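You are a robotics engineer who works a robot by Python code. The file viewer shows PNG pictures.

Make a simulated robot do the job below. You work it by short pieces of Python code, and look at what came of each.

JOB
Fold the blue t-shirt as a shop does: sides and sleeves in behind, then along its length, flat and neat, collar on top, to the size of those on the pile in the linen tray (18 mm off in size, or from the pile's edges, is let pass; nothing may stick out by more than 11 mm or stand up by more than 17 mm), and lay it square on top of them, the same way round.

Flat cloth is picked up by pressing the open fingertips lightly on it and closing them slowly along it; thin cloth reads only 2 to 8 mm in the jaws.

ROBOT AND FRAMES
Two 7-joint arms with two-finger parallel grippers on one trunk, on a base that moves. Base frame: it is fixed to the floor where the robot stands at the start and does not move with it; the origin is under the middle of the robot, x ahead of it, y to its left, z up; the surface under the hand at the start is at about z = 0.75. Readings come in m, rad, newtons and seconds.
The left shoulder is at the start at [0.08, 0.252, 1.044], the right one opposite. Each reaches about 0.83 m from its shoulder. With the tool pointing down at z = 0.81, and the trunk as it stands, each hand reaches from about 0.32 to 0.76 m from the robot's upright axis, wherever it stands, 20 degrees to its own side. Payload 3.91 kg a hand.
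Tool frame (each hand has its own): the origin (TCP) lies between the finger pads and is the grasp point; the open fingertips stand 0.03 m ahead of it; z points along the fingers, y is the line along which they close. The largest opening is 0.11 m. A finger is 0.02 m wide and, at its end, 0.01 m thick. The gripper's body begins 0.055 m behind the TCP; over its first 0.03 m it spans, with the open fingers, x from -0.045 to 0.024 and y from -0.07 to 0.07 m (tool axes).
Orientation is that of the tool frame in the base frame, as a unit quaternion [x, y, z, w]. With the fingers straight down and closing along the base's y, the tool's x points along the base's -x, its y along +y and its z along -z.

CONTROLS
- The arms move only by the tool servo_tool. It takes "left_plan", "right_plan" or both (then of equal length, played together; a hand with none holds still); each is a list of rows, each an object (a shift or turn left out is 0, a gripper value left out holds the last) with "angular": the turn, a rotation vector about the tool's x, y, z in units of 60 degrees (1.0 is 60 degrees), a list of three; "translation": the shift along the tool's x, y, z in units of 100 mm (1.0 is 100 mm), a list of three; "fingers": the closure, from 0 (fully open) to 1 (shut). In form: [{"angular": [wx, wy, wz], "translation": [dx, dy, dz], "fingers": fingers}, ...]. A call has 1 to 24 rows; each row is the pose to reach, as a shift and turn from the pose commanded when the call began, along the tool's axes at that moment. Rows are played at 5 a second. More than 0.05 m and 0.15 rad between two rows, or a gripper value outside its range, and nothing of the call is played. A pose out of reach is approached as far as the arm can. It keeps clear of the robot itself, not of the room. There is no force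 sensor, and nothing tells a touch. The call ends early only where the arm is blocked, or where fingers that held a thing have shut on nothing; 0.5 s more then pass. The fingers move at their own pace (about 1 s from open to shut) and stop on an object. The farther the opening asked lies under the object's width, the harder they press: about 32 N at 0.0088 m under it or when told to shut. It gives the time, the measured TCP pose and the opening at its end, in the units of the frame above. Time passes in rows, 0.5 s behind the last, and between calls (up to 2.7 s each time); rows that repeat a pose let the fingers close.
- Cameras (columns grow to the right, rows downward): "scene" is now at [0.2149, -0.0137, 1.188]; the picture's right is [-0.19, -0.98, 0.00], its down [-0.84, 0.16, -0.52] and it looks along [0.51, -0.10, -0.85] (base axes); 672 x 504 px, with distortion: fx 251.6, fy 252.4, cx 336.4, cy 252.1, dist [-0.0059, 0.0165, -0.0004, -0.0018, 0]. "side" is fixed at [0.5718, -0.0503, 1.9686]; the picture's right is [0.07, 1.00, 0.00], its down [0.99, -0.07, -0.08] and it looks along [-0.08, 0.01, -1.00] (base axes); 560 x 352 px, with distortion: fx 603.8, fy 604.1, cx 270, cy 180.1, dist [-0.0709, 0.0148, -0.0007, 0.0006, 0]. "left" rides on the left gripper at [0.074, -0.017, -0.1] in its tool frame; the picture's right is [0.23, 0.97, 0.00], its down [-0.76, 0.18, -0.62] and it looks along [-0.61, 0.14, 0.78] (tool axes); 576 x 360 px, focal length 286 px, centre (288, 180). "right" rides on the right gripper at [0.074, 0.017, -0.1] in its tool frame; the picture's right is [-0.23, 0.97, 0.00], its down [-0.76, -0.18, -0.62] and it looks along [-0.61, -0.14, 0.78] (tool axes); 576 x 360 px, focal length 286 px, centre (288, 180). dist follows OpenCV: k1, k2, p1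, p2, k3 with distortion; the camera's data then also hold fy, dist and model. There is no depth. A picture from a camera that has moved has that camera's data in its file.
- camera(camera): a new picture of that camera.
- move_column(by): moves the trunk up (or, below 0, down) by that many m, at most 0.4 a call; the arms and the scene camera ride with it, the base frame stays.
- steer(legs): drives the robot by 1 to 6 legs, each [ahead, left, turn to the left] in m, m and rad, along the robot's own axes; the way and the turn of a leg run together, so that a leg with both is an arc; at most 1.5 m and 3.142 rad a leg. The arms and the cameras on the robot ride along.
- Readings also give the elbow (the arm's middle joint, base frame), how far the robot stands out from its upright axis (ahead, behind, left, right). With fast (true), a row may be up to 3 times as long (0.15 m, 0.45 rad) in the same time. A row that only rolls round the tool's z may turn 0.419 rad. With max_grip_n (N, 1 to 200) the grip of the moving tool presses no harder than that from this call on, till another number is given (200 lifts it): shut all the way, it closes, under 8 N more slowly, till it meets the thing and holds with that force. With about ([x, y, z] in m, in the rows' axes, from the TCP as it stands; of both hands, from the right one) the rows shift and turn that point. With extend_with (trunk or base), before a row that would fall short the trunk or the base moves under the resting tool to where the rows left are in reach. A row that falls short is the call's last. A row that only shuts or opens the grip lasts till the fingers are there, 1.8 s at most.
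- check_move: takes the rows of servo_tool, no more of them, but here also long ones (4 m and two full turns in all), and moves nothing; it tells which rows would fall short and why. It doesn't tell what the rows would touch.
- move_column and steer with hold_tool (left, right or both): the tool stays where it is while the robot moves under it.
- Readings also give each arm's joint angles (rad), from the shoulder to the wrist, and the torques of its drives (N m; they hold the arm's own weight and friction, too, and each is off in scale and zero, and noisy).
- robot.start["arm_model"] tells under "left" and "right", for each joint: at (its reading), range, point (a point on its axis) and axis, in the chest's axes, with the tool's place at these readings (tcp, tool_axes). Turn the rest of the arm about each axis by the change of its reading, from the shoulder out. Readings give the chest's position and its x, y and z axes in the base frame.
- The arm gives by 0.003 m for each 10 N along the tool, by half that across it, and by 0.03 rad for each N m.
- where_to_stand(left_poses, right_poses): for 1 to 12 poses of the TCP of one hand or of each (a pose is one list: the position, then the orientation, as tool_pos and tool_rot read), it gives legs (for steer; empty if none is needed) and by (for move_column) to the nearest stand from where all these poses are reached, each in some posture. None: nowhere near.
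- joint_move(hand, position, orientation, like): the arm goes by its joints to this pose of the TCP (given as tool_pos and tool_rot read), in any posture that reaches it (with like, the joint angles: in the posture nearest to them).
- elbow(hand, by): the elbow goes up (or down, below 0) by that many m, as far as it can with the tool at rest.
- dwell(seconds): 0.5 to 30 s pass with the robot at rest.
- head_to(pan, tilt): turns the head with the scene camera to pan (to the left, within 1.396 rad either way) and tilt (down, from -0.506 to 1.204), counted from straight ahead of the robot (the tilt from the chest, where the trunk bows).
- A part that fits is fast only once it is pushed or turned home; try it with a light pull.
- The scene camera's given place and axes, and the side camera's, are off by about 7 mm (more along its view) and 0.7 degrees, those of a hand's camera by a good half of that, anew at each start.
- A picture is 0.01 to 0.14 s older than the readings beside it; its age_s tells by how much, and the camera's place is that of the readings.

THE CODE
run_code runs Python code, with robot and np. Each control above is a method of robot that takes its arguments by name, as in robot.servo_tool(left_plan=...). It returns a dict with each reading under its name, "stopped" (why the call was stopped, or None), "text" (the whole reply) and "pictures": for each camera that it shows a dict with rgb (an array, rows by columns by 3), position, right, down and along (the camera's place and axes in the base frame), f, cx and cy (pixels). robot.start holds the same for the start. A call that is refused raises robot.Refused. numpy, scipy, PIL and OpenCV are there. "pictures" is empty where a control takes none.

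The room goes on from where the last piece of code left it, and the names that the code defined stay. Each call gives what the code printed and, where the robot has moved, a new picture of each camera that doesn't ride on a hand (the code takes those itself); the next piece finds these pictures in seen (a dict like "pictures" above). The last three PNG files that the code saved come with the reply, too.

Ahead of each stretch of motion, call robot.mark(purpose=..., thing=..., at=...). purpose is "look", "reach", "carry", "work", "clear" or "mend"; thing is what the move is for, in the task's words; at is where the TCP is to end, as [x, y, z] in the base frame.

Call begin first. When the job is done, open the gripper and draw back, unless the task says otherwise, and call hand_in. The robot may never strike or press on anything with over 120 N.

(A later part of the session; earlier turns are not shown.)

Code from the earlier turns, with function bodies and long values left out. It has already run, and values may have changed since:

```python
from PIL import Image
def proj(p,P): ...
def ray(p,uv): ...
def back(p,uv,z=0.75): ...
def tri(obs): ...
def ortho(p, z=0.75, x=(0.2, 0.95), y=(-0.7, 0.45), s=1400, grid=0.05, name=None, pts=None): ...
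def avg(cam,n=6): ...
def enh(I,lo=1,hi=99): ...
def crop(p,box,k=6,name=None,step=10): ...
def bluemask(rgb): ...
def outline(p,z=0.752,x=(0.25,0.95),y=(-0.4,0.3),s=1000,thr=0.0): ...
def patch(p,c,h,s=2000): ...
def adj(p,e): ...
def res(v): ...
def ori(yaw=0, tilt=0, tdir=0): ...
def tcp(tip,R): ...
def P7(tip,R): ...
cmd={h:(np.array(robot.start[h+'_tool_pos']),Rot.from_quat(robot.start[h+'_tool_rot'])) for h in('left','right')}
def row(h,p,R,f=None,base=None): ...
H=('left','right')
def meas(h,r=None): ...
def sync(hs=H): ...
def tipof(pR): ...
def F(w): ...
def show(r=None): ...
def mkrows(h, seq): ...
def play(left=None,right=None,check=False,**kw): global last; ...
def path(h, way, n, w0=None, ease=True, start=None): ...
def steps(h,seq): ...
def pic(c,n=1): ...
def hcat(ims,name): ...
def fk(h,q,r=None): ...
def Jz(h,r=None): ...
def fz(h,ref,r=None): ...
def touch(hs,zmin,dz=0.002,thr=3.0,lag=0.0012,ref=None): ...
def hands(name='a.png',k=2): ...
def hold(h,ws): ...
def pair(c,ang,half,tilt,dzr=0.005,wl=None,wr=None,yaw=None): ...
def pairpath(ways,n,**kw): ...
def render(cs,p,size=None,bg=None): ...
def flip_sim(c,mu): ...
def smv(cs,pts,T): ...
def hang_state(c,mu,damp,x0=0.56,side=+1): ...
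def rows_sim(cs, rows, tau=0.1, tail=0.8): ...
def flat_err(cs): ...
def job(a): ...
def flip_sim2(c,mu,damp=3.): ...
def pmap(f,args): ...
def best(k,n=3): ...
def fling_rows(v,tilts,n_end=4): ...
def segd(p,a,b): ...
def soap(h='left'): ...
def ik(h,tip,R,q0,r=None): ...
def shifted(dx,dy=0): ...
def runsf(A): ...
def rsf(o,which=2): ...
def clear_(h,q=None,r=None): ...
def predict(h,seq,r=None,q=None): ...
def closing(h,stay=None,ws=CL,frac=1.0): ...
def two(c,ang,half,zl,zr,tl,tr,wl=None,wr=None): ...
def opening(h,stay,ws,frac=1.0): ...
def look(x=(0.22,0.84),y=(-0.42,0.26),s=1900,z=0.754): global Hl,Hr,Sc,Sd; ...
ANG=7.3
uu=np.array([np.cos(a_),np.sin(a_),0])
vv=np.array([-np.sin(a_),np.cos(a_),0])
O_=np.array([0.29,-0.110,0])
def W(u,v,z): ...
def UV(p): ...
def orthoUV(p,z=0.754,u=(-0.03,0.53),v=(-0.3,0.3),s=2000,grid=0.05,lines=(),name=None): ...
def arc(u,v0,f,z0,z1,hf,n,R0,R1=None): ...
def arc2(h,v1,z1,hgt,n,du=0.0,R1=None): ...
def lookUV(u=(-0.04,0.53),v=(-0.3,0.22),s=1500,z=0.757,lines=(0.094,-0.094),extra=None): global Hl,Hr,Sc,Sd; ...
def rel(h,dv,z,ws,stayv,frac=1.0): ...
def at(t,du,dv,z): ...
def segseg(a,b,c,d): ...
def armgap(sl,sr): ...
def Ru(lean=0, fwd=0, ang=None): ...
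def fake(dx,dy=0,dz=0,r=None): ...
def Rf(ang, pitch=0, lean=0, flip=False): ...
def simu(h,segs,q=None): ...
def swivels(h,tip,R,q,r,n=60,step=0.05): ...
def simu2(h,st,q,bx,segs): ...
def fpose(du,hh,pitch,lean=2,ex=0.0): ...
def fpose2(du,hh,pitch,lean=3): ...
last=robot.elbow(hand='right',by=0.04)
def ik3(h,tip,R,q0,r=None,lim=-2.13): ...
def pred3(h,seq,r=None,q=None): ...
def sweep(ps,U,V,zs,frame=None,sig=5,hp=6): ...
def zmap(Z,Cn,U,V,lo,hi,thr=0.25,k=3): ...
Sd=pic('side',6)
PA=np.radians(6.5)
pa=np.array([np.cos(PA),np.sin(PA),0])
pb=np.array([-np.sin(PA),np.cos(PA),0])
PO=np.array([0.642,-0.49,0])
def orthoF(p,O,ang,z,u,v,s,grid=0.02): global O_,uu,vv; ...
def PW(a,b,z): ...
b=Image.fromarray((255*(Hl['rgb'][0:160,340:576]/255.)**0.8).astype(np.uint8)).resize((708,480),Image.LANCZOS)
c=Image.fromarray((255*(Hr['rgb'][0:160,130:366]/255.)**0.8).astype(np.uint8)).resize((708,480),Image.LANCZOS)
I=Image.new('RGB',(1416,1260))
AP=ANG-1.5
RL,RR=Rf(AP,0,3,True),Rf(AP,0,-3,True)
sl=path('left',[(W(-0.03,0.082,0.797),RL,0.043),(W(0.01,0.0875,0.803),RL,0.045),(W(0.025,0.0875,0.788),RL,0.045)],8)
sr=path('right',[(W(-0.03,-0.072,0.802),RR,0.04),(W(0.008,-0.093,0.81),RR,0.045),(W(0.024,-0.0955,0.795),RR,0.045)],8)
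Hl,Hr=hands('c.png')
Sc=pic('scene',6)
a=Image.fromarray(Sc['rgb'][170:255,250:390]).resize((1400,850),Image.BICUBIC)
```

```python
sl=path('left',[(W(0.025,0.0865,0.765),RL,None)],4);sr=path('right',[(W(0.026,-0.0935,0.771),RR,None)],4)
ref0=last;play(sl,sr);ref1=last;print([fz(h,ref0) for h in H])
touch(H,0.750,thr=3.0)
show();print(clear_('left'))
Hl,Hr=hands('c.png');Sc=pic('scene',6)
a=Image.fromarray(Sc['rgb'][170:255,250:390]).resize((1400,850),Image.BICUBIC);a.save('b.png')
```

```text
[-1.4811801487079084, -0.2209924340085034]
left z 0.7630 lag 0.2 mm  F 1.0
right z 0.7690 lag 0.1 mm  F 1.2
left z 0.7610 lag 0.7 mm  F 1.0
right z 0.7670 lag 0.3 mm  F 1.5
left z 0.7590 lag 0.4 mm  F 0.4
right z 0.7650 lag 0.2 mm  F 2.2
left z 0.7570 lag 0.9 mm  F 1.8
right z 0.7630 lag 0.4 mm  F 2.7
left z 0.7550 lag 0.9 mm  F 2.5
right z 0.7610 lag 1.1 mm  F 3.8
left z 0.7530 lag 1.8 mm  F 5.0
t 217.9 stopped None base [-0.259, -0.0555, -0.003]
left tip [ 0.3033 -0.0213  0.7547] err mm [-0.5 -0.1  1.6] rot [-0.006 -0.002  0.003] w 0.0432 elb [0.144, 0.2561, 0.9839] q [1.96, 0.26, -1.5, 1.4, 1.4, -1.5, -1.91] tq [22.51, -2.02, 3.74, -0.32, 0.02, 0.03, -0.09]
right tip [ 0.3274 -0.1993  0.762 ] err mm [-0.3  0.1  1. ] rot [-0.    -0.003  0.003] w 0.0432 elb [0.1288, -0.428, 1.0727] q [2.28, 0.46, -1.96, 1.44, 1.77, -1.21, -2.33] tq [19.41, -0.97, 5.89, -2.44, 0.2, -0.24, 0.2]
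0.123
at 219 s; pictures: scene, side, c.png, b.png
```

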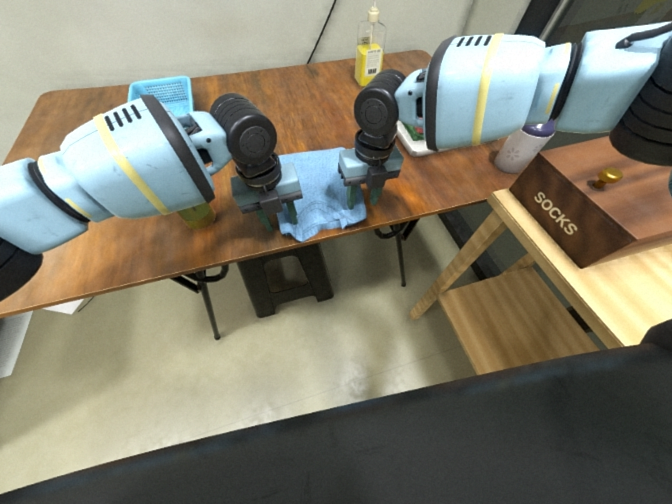

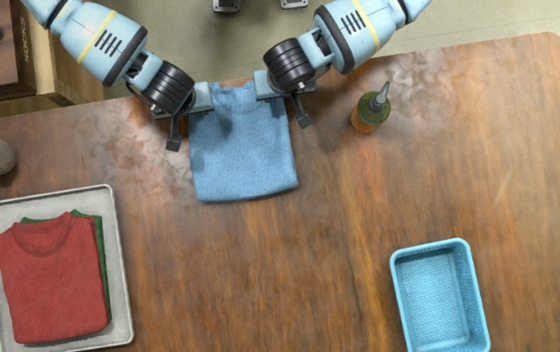

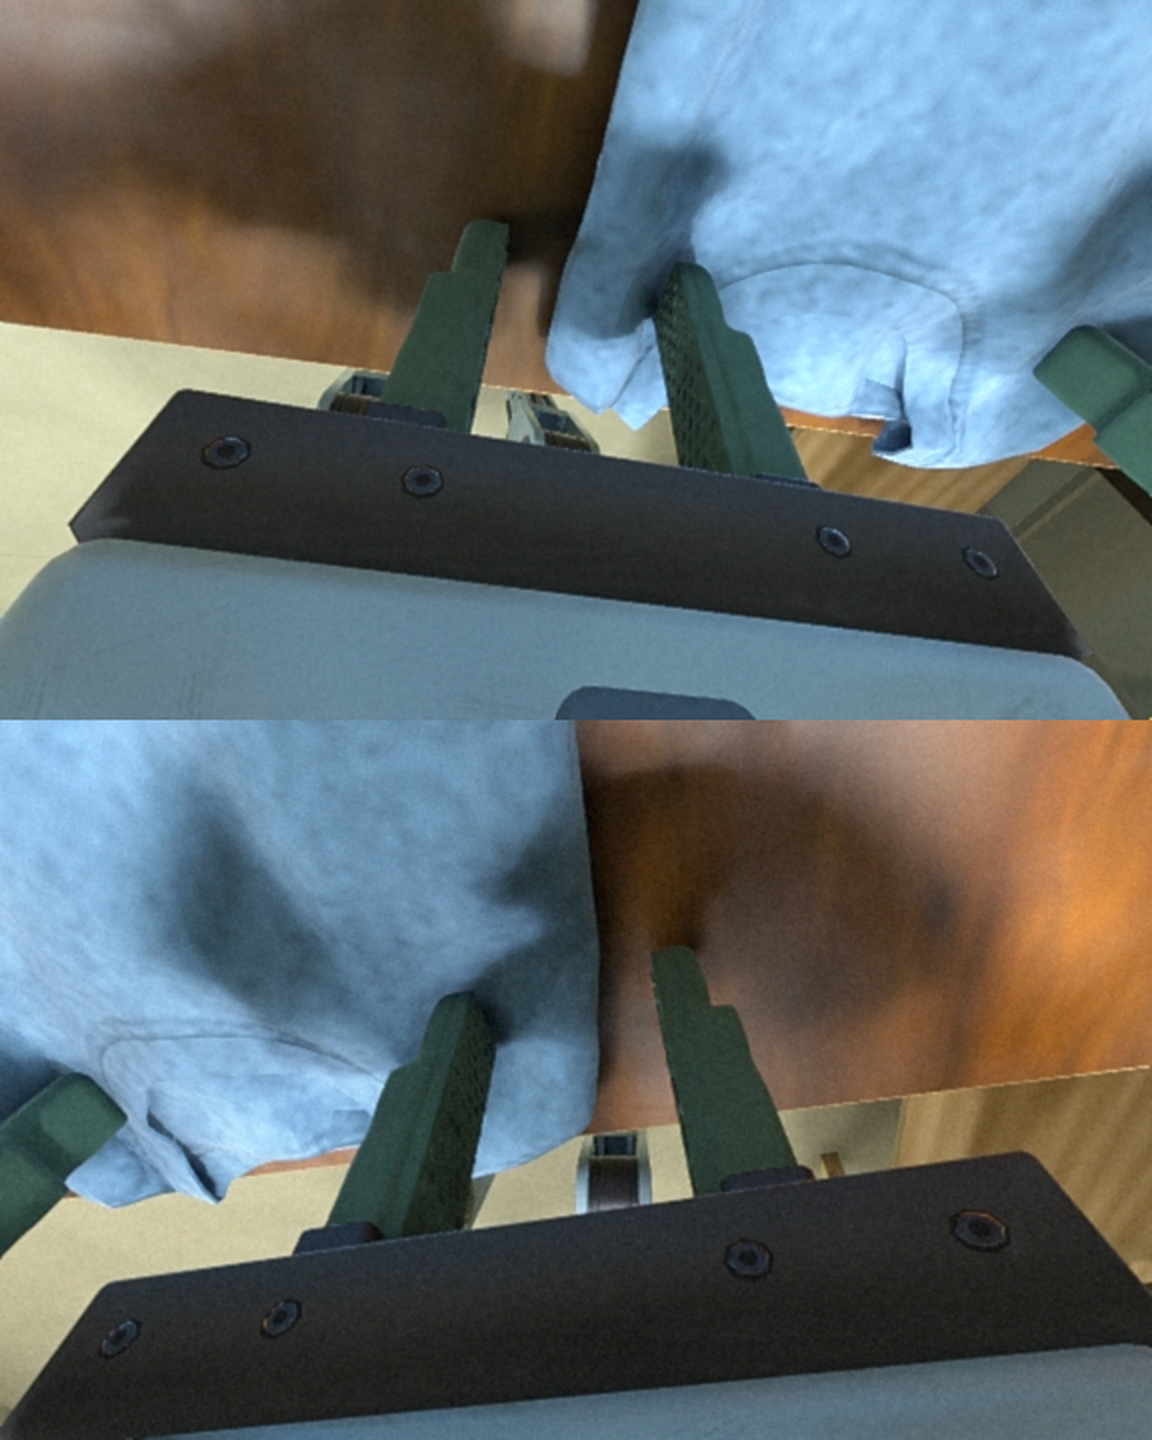

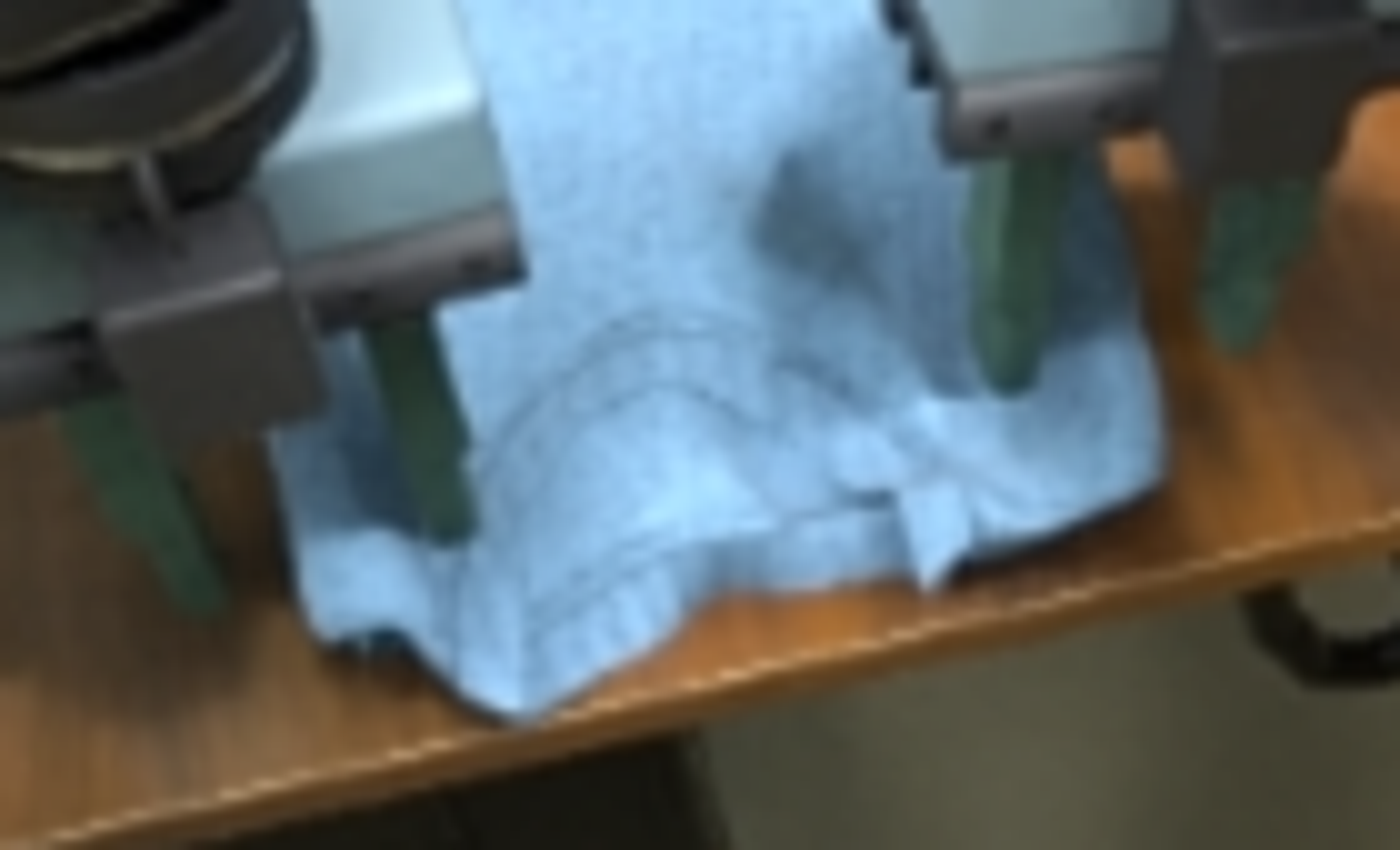

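```python
aP=np.radians(AP);vP=np.array([-np.sin(aP),np.cos(aP),0]);uP=np.array([np.cos(aP),np.sin(aP),0])
def outdir(R,sg):
    y=R.as_matrix()[:,1];return y*np.sign(y@vP)*sg
def scoop(h,sg,ws,leans):
    t,R=tipof(cmd[h]),cmd[h][1];w0=last[h+'_grip_width'];p=t-outdir(R,sg)*w0/2;out=[]
    for w,l in zip(ws,leans):
        R1=Rf(AP,0,sg*l,True);out.append((p+outdir(R1,sg)*max(w,0.009)/2,R1,w))
    return out
ws=[0.040,0.035,0.030,0.025,0.020,0.015,0.0,0.0]
sl=scoop('left',1,ws,[6,7.6,8.8,10.2,11.5,11.5,11.5,11.5]);sr=scoop('right',-1,ws,[8,11,12.8,14.5,15.5,15.5,15.5,15.5])
for h,s in (('left',sl),('right',sr)): print(h,steps(h,s),pred3(h,s))
play(sl,sr);show();print([fz(h,ref1) for h in H],clear_('left'))
Hl,Hr=hands('c.png');Sc=pic('scene',6)
a=Image.fromarray(Sc['rgb'][170:255,250:390]).resize((1400,850),Image.BICUBIC);a.save('b.png')
```

```text
left (np.float64(0.003), 0.052) ([0.118, 0.116, 0.115, 0.113, 0.112, 0.113, 0.115, 0.115], array([0.138, 0.268, 0.972]), array([ 1.91,  0.3 , -1.45,  1.42,  1.41, -1.4 , -1.94]), np.float64(0.0002))
right (np.float64(0.003), 0.087) ([0.198, 0.191, 0.187, 0.184, 0.182, 0.183, 0.184, 0.184], array([ 0.12 , -0.451,  1.052]), array([ 2.21,  0.53, -1.88,  1.43,  1.87, -1.12, -2.44]), np.float64(0.0001))
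t 220.2 stopped None base [-0.259, -0.0555, -0.003]
left tip [ 0.305  -0.0375  0.755 ] err mm [-0.4  0.4  1.8] rot [ 0.004  0.002 -0.003] w 0.0067 elb [0.139, 0.2679, 0.976] q [1.92, 0.3, -1.47, 1.42, 1.42, -1.39, -1.94] tq [23.05, -3.01, 3.82, 0.0, 0.15, 0.12, -0.14]
right tip [ 0.3255 -0.1823  0.7611] err mm [-0.3 -0.   0.2] rot [0.    0.004 0.002] w 0.0067 elb [0.12, -0.4509, 1.0511] q [2.19, 0.53, -1.86, 1.43, 1.86, -1.13, -2.44] tq [20.57, -1.03, 6.95, -1.63, 0.31, 0.02, 0.18]
[3.771392694470013, 0.6824809522034346] 0.116
at 220 s; pictures: scene, side, c.png, b.png
```

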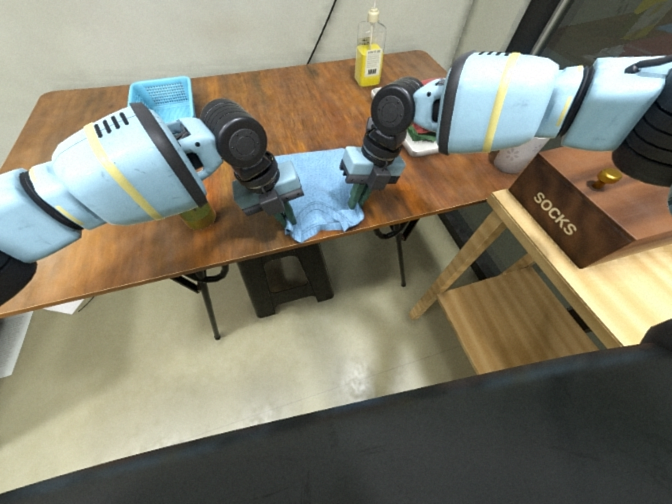

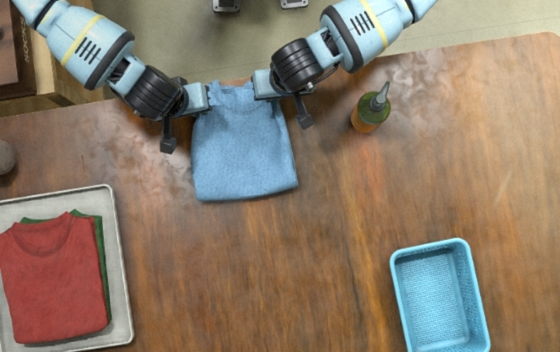

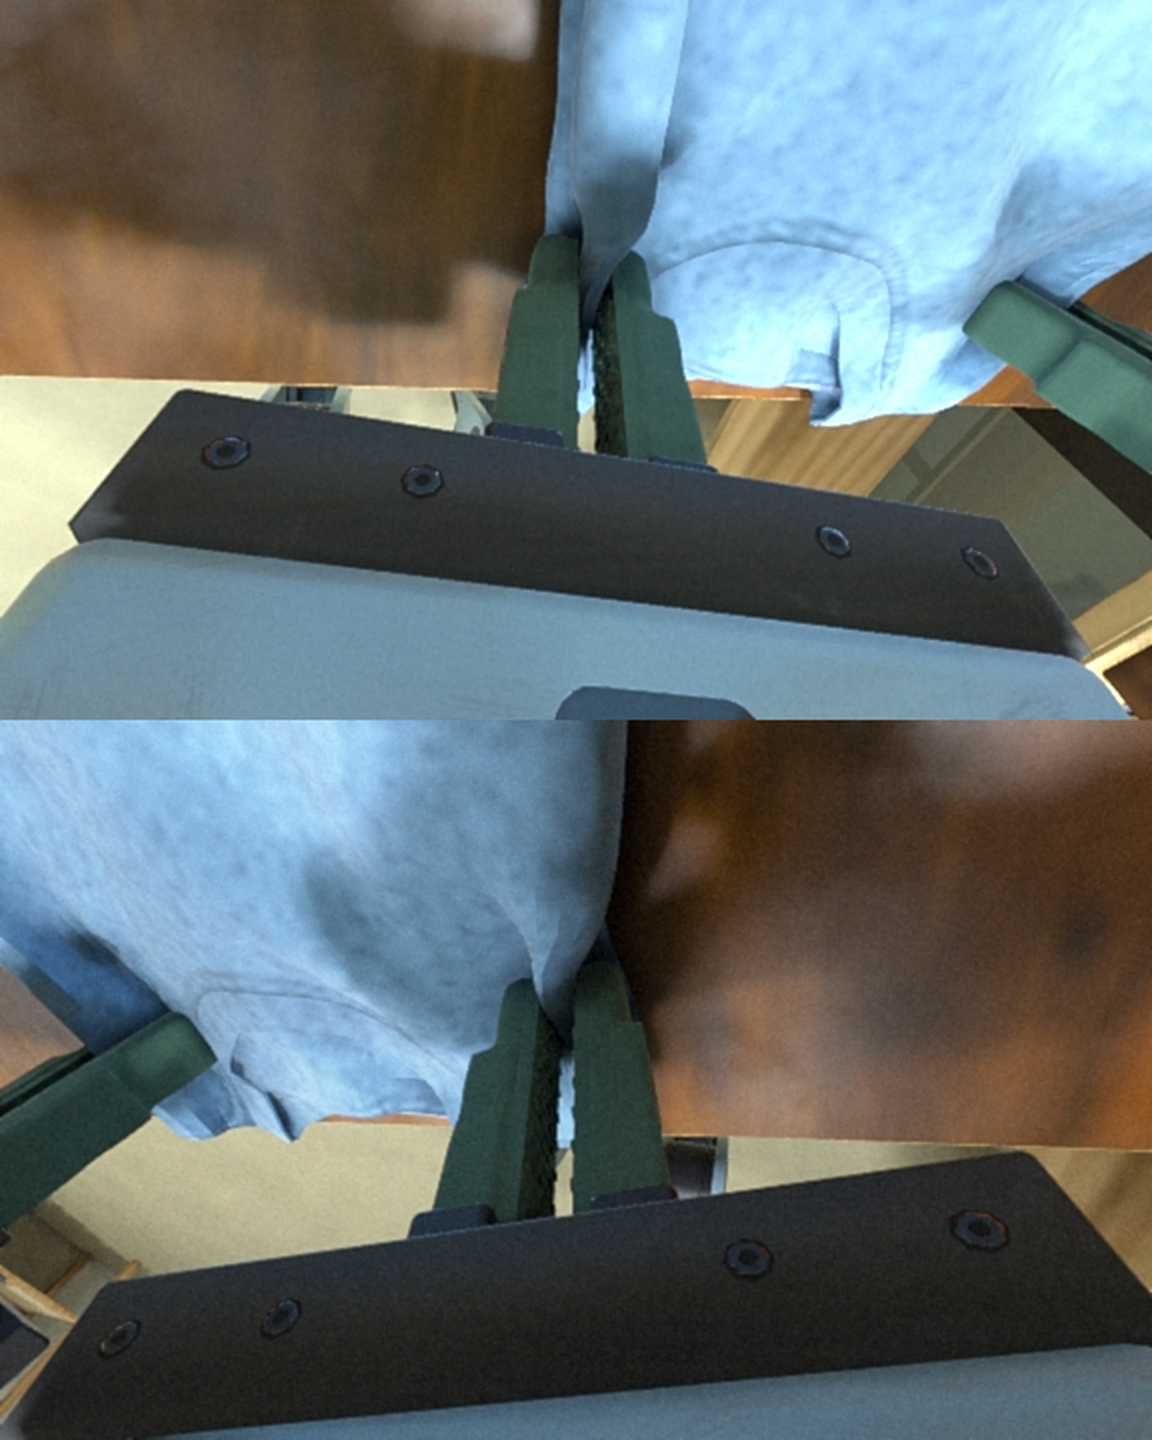

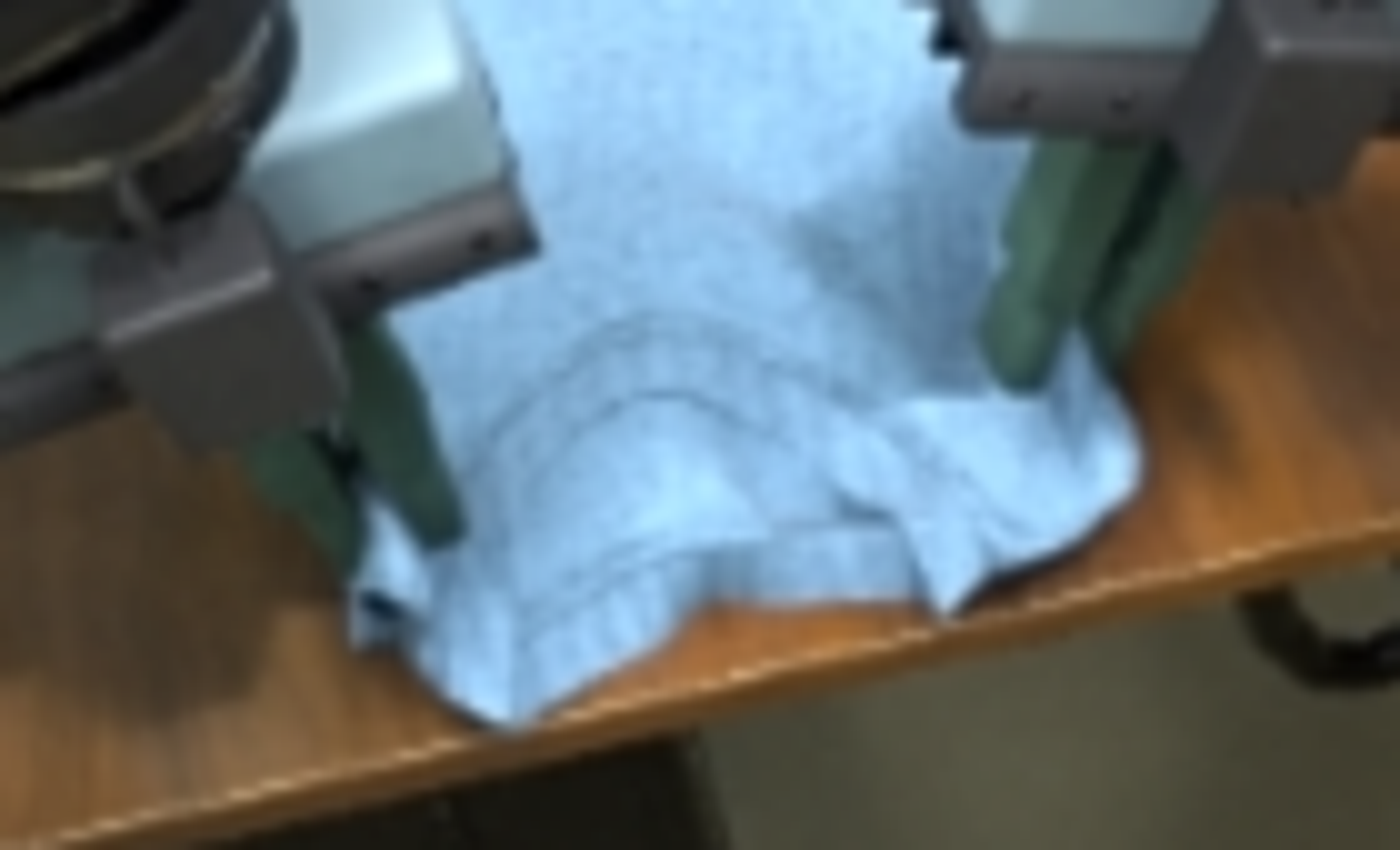

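```python
Hl,Hr=pic('left',5),pic('right',5)
def gam(I,g=0.6): return (255*(np.asarray(I)/255.)**g).astype(np.uint8)
a=Image.fromarray(gam(Hl['rgb'][0:200,230:350])).resize((720,1200),Image.LANCZOS);b=Image.fromarray(gam(Hr['rgb'][20:220,230:350],0.5)).resize((720,1200),Image.LANCZOS)
hcat([a,b],'a.png')
hcat([Image.fromarray(gam(orthoUV(Hl,0.752,(-0.03,0.10),(0.03,0.13),6000,0.01))),Image.fromarray(gam(orthoUV(Hr,0.756,(-0.03,0.10),(-0.14,-0.04),6000,0.01),0.5))],'b.png')
```

```text
at 220 s; pictures: a.png, b.png
```

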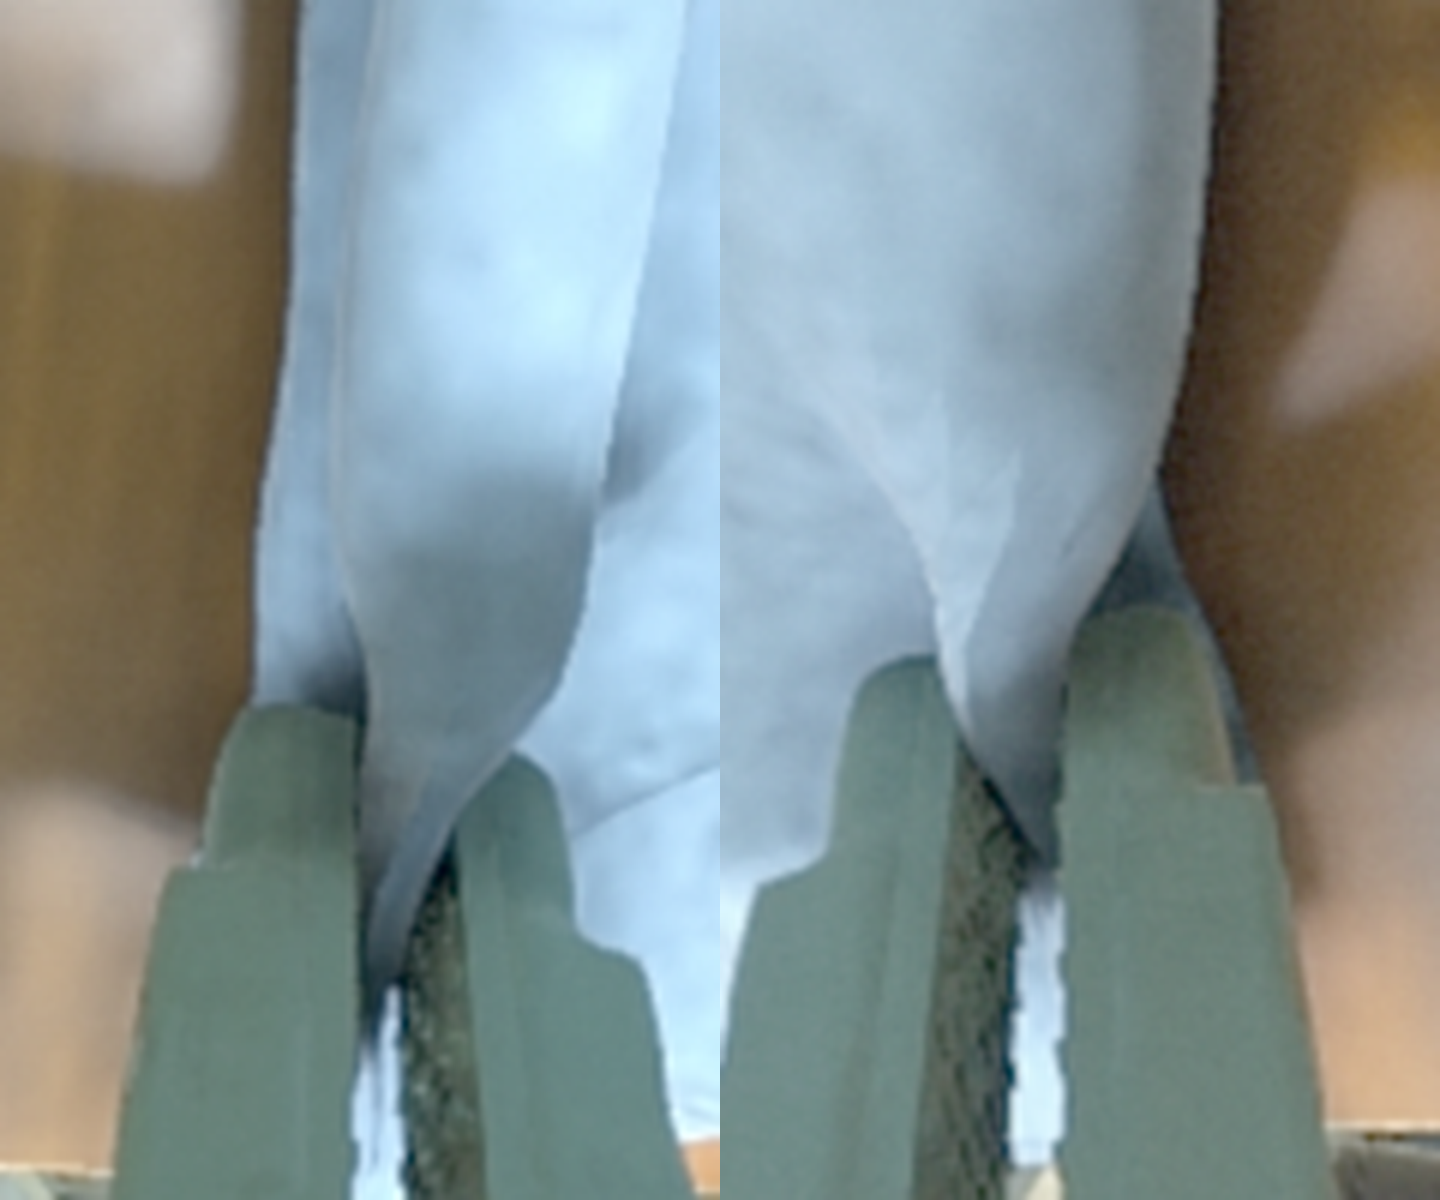

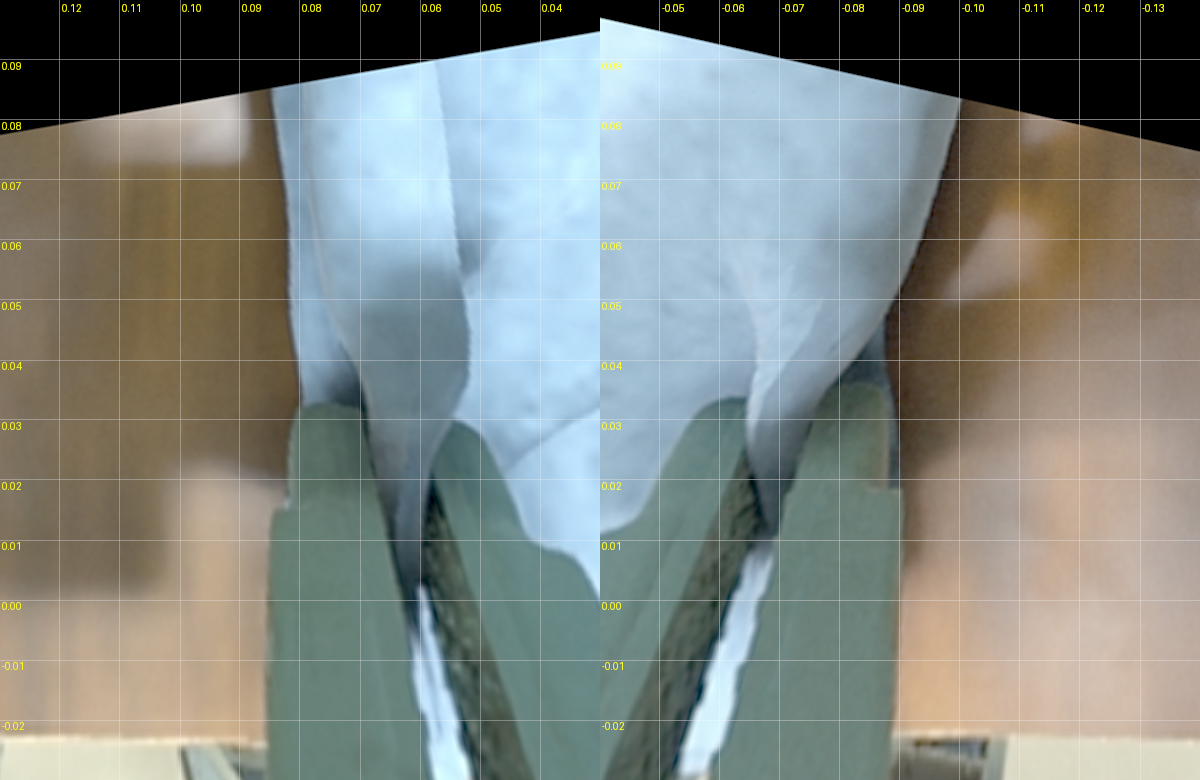

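```python
AE=5.6   # direction square to the table edge
aE=np.radians(AE);vE=np.array([-np.sin(aE),np.cos(aE),0])
def opose(sg,u,v,z,th,w,pitch=0):
    R=Rf(AP,pitch,sg*th,True);return (W(u,v,z)-outdir(R,sg)*max(w,0.008)/2,R,w)
tl,tr=tipof(cmd['left']),tipof(cmd['right'])
n=8;k=np.arange(1,n+1)/n;k=0.5*k+0.5*(0.5-0.5*np.cos(np.pi*k))
sl=[(tl-uP*0.059*x,cmd['left'][1],None) for x in k];sr=[(tr-uP*0.060*x-[0,0,0.0018],cmd['right'][1],None) for x in k]
ug=-0.037
for th in (38,45):
  pl_=[opose(1,ug,0.088,0.757,20,0.026),opose(1,ug,0.102,0.752,33,0.048),opose(1,ug,0.10,0.738,th,0.06),opose(1,ug,0.08,0.735,th,0.062),opose(1,ug,0.06,0.749,th,0.045),opose(1,ug,0.06,0.749,th,0.0)]
  pr_=[opose(-1,ug,-0.096,0.762,22,0.026),opose(-1,ug,-0.108,0.757,33,0.048),opose(-1,ug,-0.106,0.742,th,0.06),opose(-1,ug,-0.087,0.739,th,0.062),opose(-1,ug,-0.067,0.753,th,0.045),opose(-1,ug,-0.067,0.753,th,0.0)]
  print(pred3('left',sl[-1:]+pl_),pred3('right',sr[-1:]+pr_))
print(pred3('left',sl),pred3('right',sr))
```

```text
([0.144, 0.139, 0.123, 0.118, 0.125, 0.128, 0.124], array([0.09 , 0.35 , 0.921]), array([ 1.69,  0.56, -1.35,  1.79,  1.4 , -0.99, -1.92]), np.float64(0.0001)) ([0.178, 0.163, 0.135, 0.117, 0.121, 0.128, 0.119], array([ 0.068, -0.526,  1.012]), array([ 2.04,  0.8 , -1.77,  1.68,  2.05, -0.89, -2.62]), np.float64(0.0001))
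([0.144, 0.139, 0.123, 0.11, 0.118, 0.122, 0.118], array([0.075, 0.364, 0.908]), array([ 1.63,  0.61, -1.32,  1.8 ,  1.45, -0.88, -2.01]), np.float64(0.0001)) ([0.178, 0.163, 0.135, 0.099, 0.102, 0.109, 0.1], array([ 0.058, -0.534,  0.996]), array([ 1.96,  0.84, -1.71,  1.65,  2.17, -0.87, -2.77]), np.float64(0.0001))
([0.117, 0.12, 0.124, 0.128, 0.133, 0.137, 0.141, 0.144], array([0.133, 0.288, 0.97 ]), array([ 1.9 ,  0.37, -1.49,  1.68,  1.38, -1.39, -1.74]), np.float64(0.0001)) ([0.181, 0.18, 0.18, 0.179, 0.179, 0.178, 0.178, 0.178], array([ 0.099, -0.487,  1.06 ]), array([ 2.23,  0.65, -1.91,  1.72,  1.77, -1.06, -2.27]), np.float64(0.0002))
at 220 s; pictures: none, as the robot has not moved
```

```python
robot.mark(purpose='mend',thing='folded blue t-shirt, hem not caught',at=tcp(*sl[-1][:2]).tolist())
play(sl,sr);show();print([fz(h,ref1) for h in H],UV(tipof(meas('left'))),UV(tipof(meas('right'))))
lookUV(u=(-0.11,0.22),v=(-0.17,0.17),s=2200,z=0.765)
Image.fromarray(Sc['rgb'][180:275,250:400]).resize((1350,855),Image.BICUBIC).save('b.png')
```

```text
t 222.2 stopped None base [-0.259, -0.0555, -0.003]
left tip [ 0.2472 -0.0447  0.755 ] err mm [ 0.3 -0.7  1.8] rot [ 0.    -0.004 -0.004] w 0.0038 elb [0.133, 0.2881, 0.9689] q [1.9, 0.36, -1.48, 1.68, 1.37, -1.4, -1.74] tq [20.62, -1.4, 4.07, 0.14, 0.48, -0.1, -0.14]
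right tip [ 0.266  -0.1886  0.7597] err mm [-0.2 -0.3  0.6] rot [ 0.001 -0.002 -0.001] w 0.0067 elb [0.0991, -0.487, 1.0609] q [2.24, 0.65, -1.92, 1.72, 1.78, -1.06, -2.26] tq [17.82, -1.13, 6.42, -1.8, 0.27, -0.14, 0.14]
[6.999624514769918, 4.878244923284511] [-0.0342  0.0702] [-0.0338 -0.0749]
at 223 s; pictures: scene, side, a.png, c.png, b.png
```

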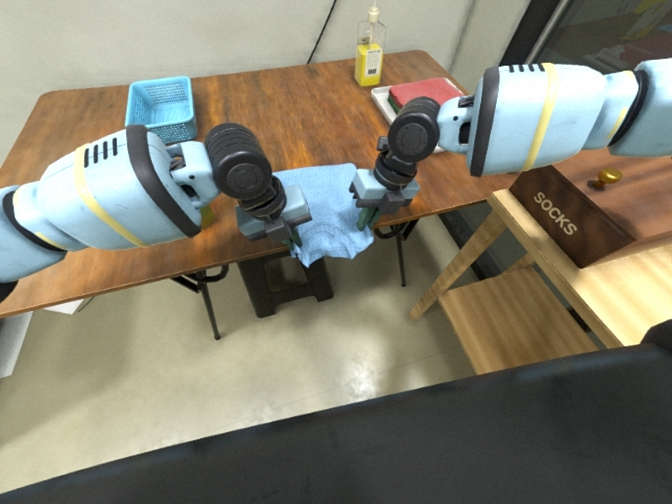

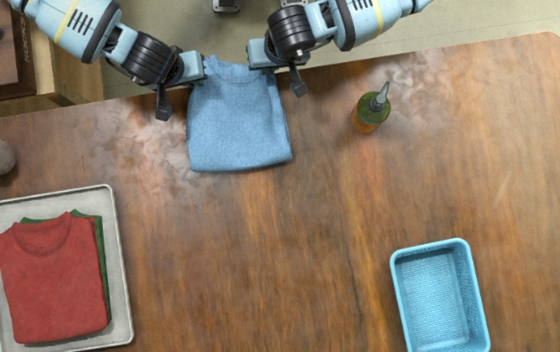

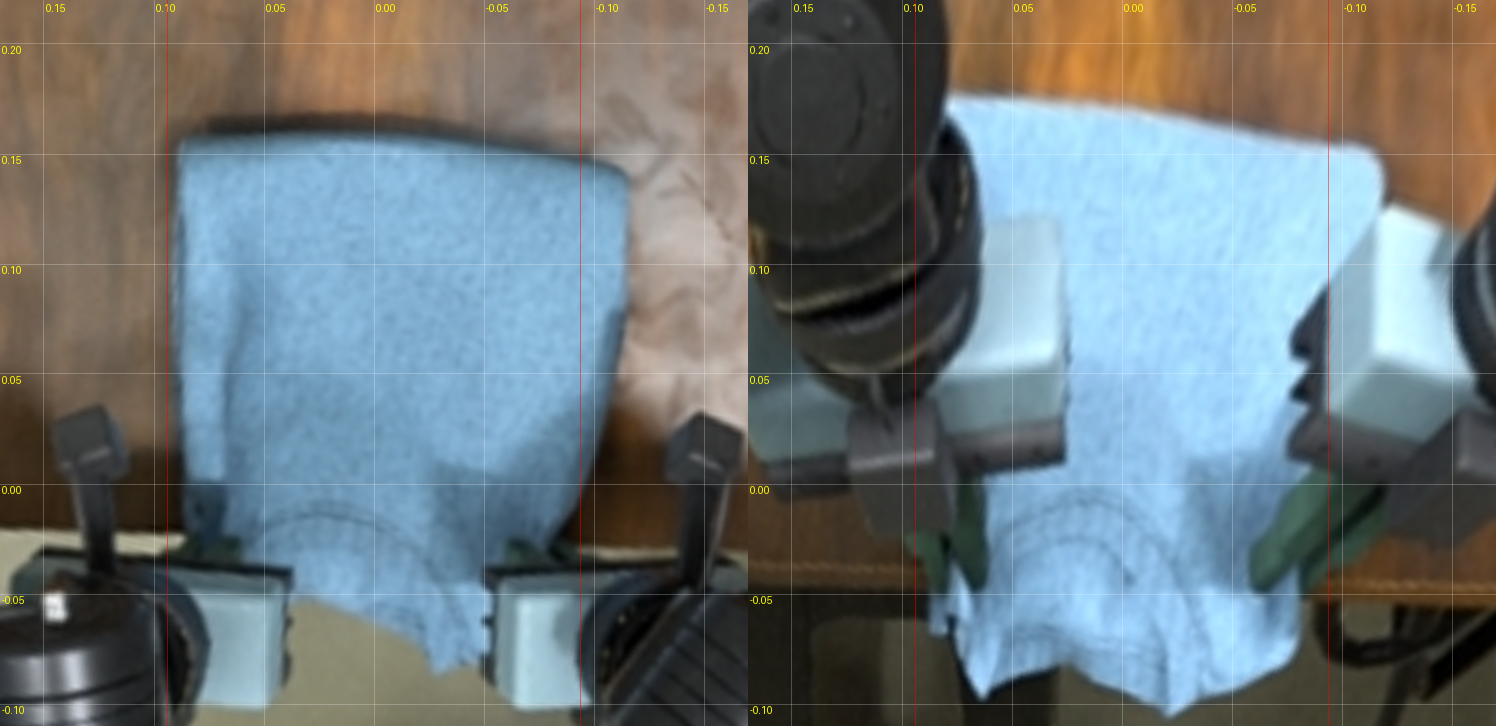

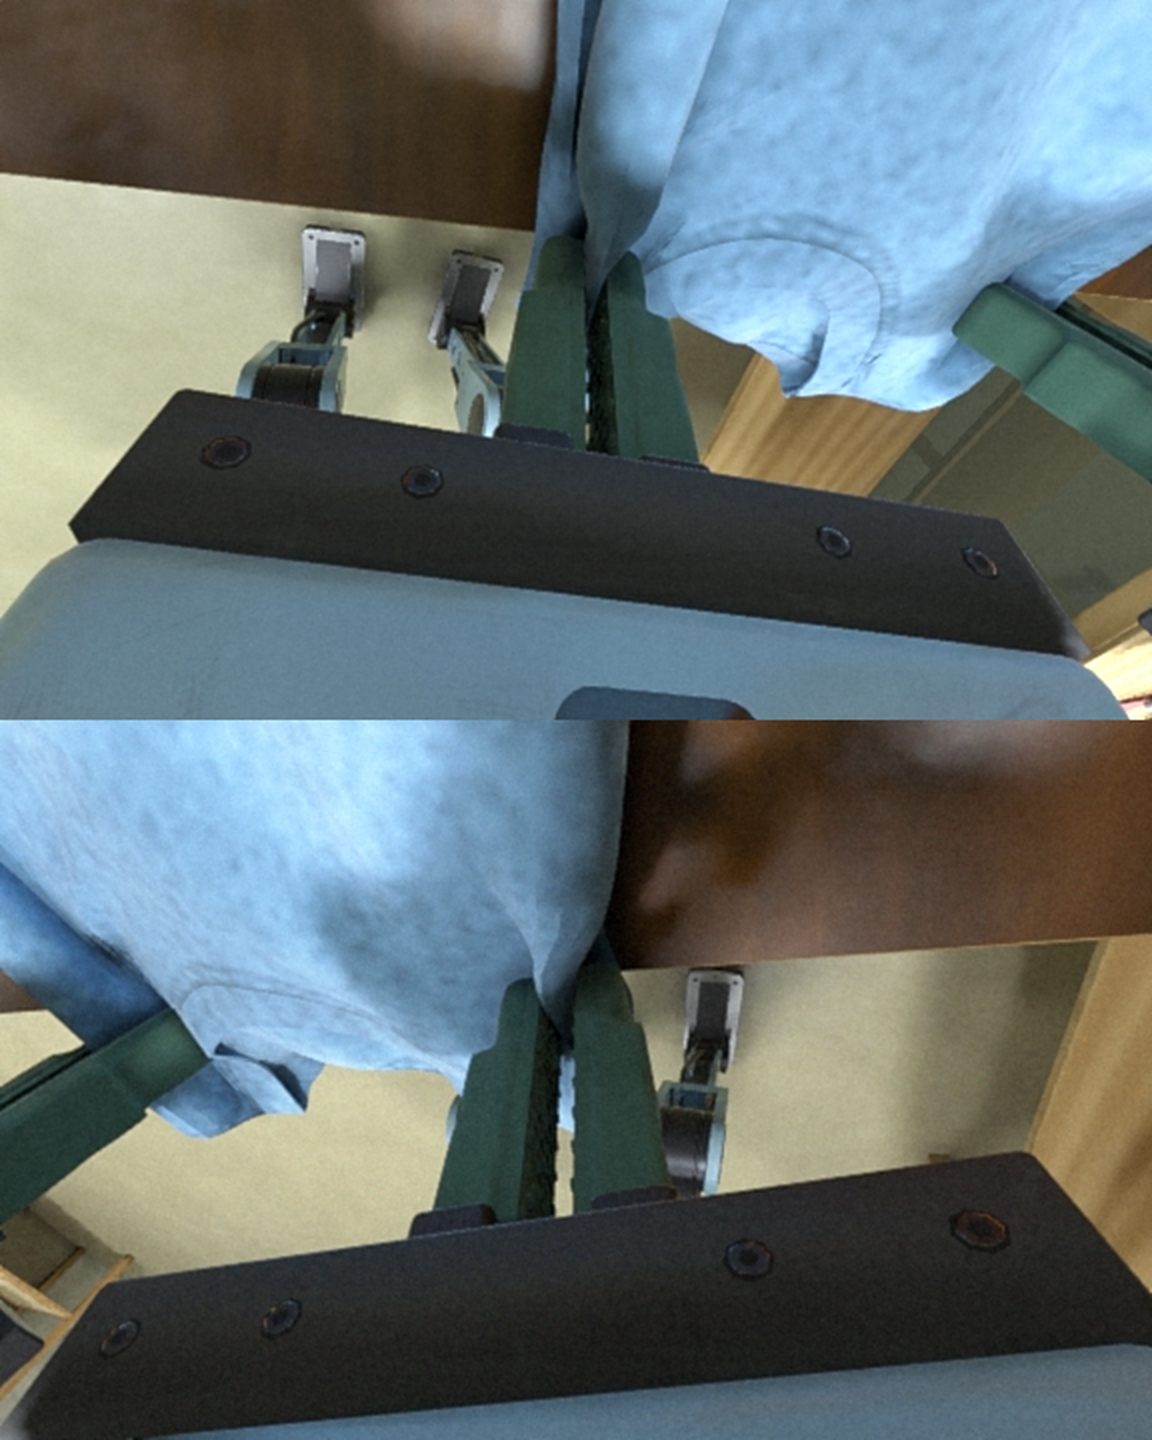

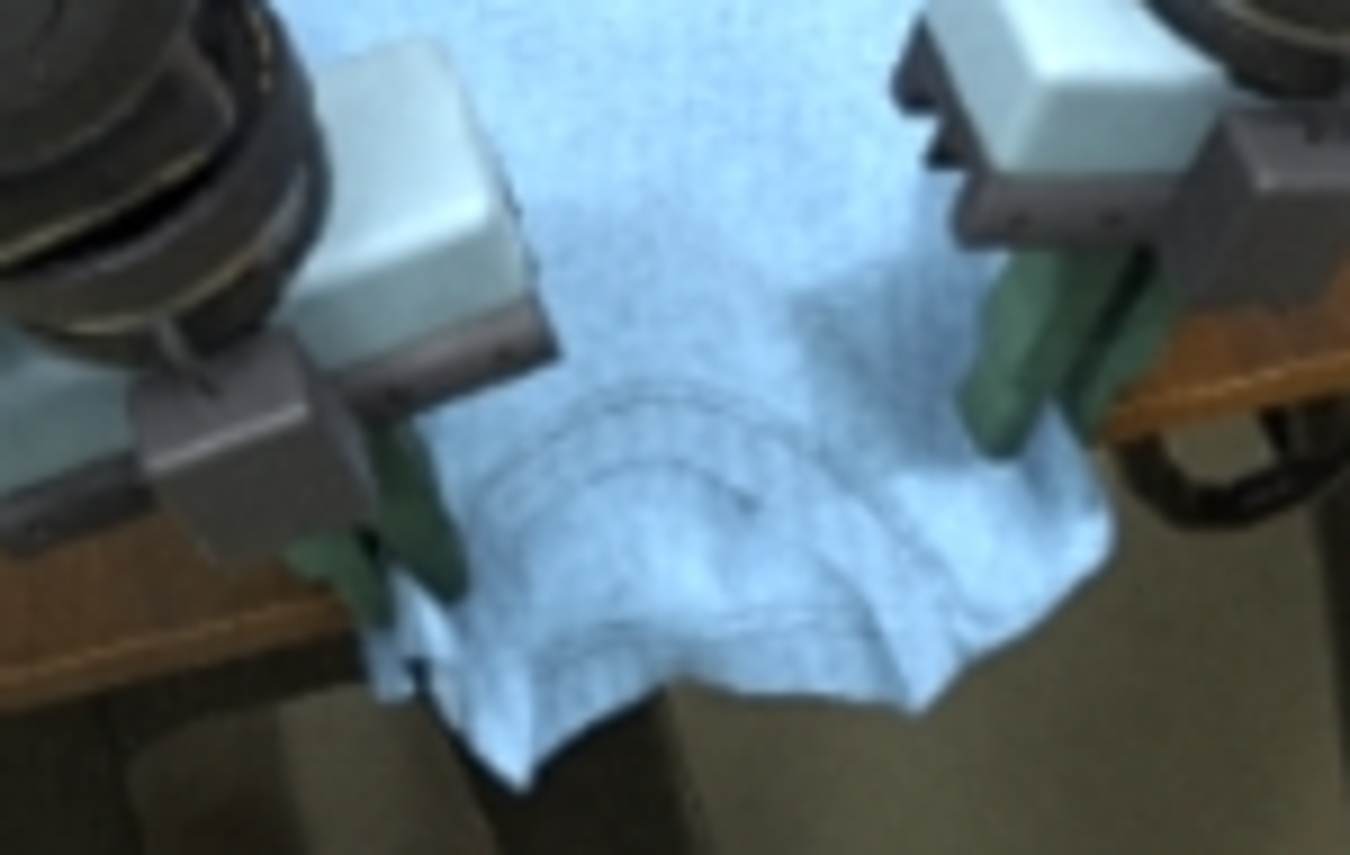

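```python
ugl,ugr=-0.0375,-0.0385;th=42
def opath(h,sg,keys,n):
    K=np.array(keys,float);d=np.r_[0,np.cumsum(np.maximum(np.linalg.norm(np.diff(K[:,:3],axis=0),axis=1),np.maximum(np.abs(np.diff(K[:,3]))*0.0015,np.abs(np.diff(K[:,4]))*0.6)))];d/=d[-1]
    from scipy.interpolate import PchipInterpolator
    return [opose(sg,*x) for x in PchipInterpolator(d,K)(np.arange(1,n+1)/n)]
def okey(h,sg,th):
    p=tipof(cmd[h])+outdir(cmd[h][1],sg)*max(last[h+'_grip_width'],0.008)/2;return (*UV(p),p[2],th,last[h+'_grip_width'])
kl=[okey('left',1,11.5),(-0.035,0.088,0.758,18,0.026),(-0.037,0.103,0.754,31,0.046),(ugl,0.101,0.738,th,0.06)]
kr=[okey('right',-1,15.5),(-0.035,-0.095,0.763,21,0.026),(-0.038,-0.109,0.759,32,0.046),(ugr,-0.107,0.742,th,0.06)]
sl=[(t,R,max(w,0.013)) for t,R,w in opath('left',1,kl,8)];sr=[(t,R,max(w,0.013)) for t,R,w in opath('right',-1,kr,8)]
for h,s in (('left',sl),('right',sr)): print(h,steps(h,s),pred3(h,s),np.round([x[2] for x in s],3))
robot.mark(purpose='mend',thing='folded blue t-shirt, near corners from below',at=tcp(*opose(1,ugl,0.06,0.749,th,0)[:2]).tolist())
play(sl,sr);show();print(clear_('left'),clear_('right'))
Hl,Hr=hands('c.png');Sc=pic('scene',6);Sd=pic('side',3)
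Image.fromarray(Sc['rgb'][180:285,240:410]).resize((1360,840),Image.BICUBIC).save('b.png')
hcat([orthoUV(p,0.755,(-0.11,0.18),(-0.17,0.17),2200,0.02) for p in (Sd,Sc)],'a.png')
```

```text
left (np.float64(0.006), 0.078) ([0.142, 0.14, 0.137, 0.133, 0.128, 0.123, 0.117, 0.113], array([0.071, 0.376, 0.916]), array([ 1.65,  0.65, -1.3 ,  1.84,  1.46, -0.94, -1.99]), np.float64(0.0)) [0.014 0.024 0.031 0.038 0.044 0.05  0.055 0.06 ]
right (np.float64(0.007), 0.081) ([0.176, 0.171, 0.164, 0.153, 0.141, 0.13, 0.118, 0.106], array([ 0.053, -0.541,  1.006]), array([ 2.  ,  0.87, -1.72,  1.66,  2.14, -0.92, -2.75]), np.float64(0.0)) [0.014 0.021 0.028 0.036 0.044 0.05  0.056 0.06 ]
t 225.3 stopped None base [-0.259, -0.0555, -0.004]
left tip [ 0.242  -0.0367  0.758 ] err mm [-0.2 -0.   0. ] rot [ 0.004 -0.002 -0.002] w 0.0598 elb [0.073, 0.375, 0.917] q [1.66, 0.65, -1.31, 1.84, 1.46, -0.94, -2.0] tq [20.17, -0.08, 4.88, 1.43, 0.45, 0.57, -0.28]
right tip [ 0.2638 -0.2038  0.7775] err mm [ 0.2 -4.6 15.7] rot [-0.016 -0.017 -0.004] w 0.0576 elb [0.051, -0.5449, 1.0139] q [2.04, 0.88, -1.72, 1.68, 2.12, -0.93, -2.71] tq [4.1, -4.2, -2.99, -1.52, -1.37, 0.52, 0.11]
0.113 0.116
at 225 s; pictures: scene, side, c.png, b.png, a.png
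```

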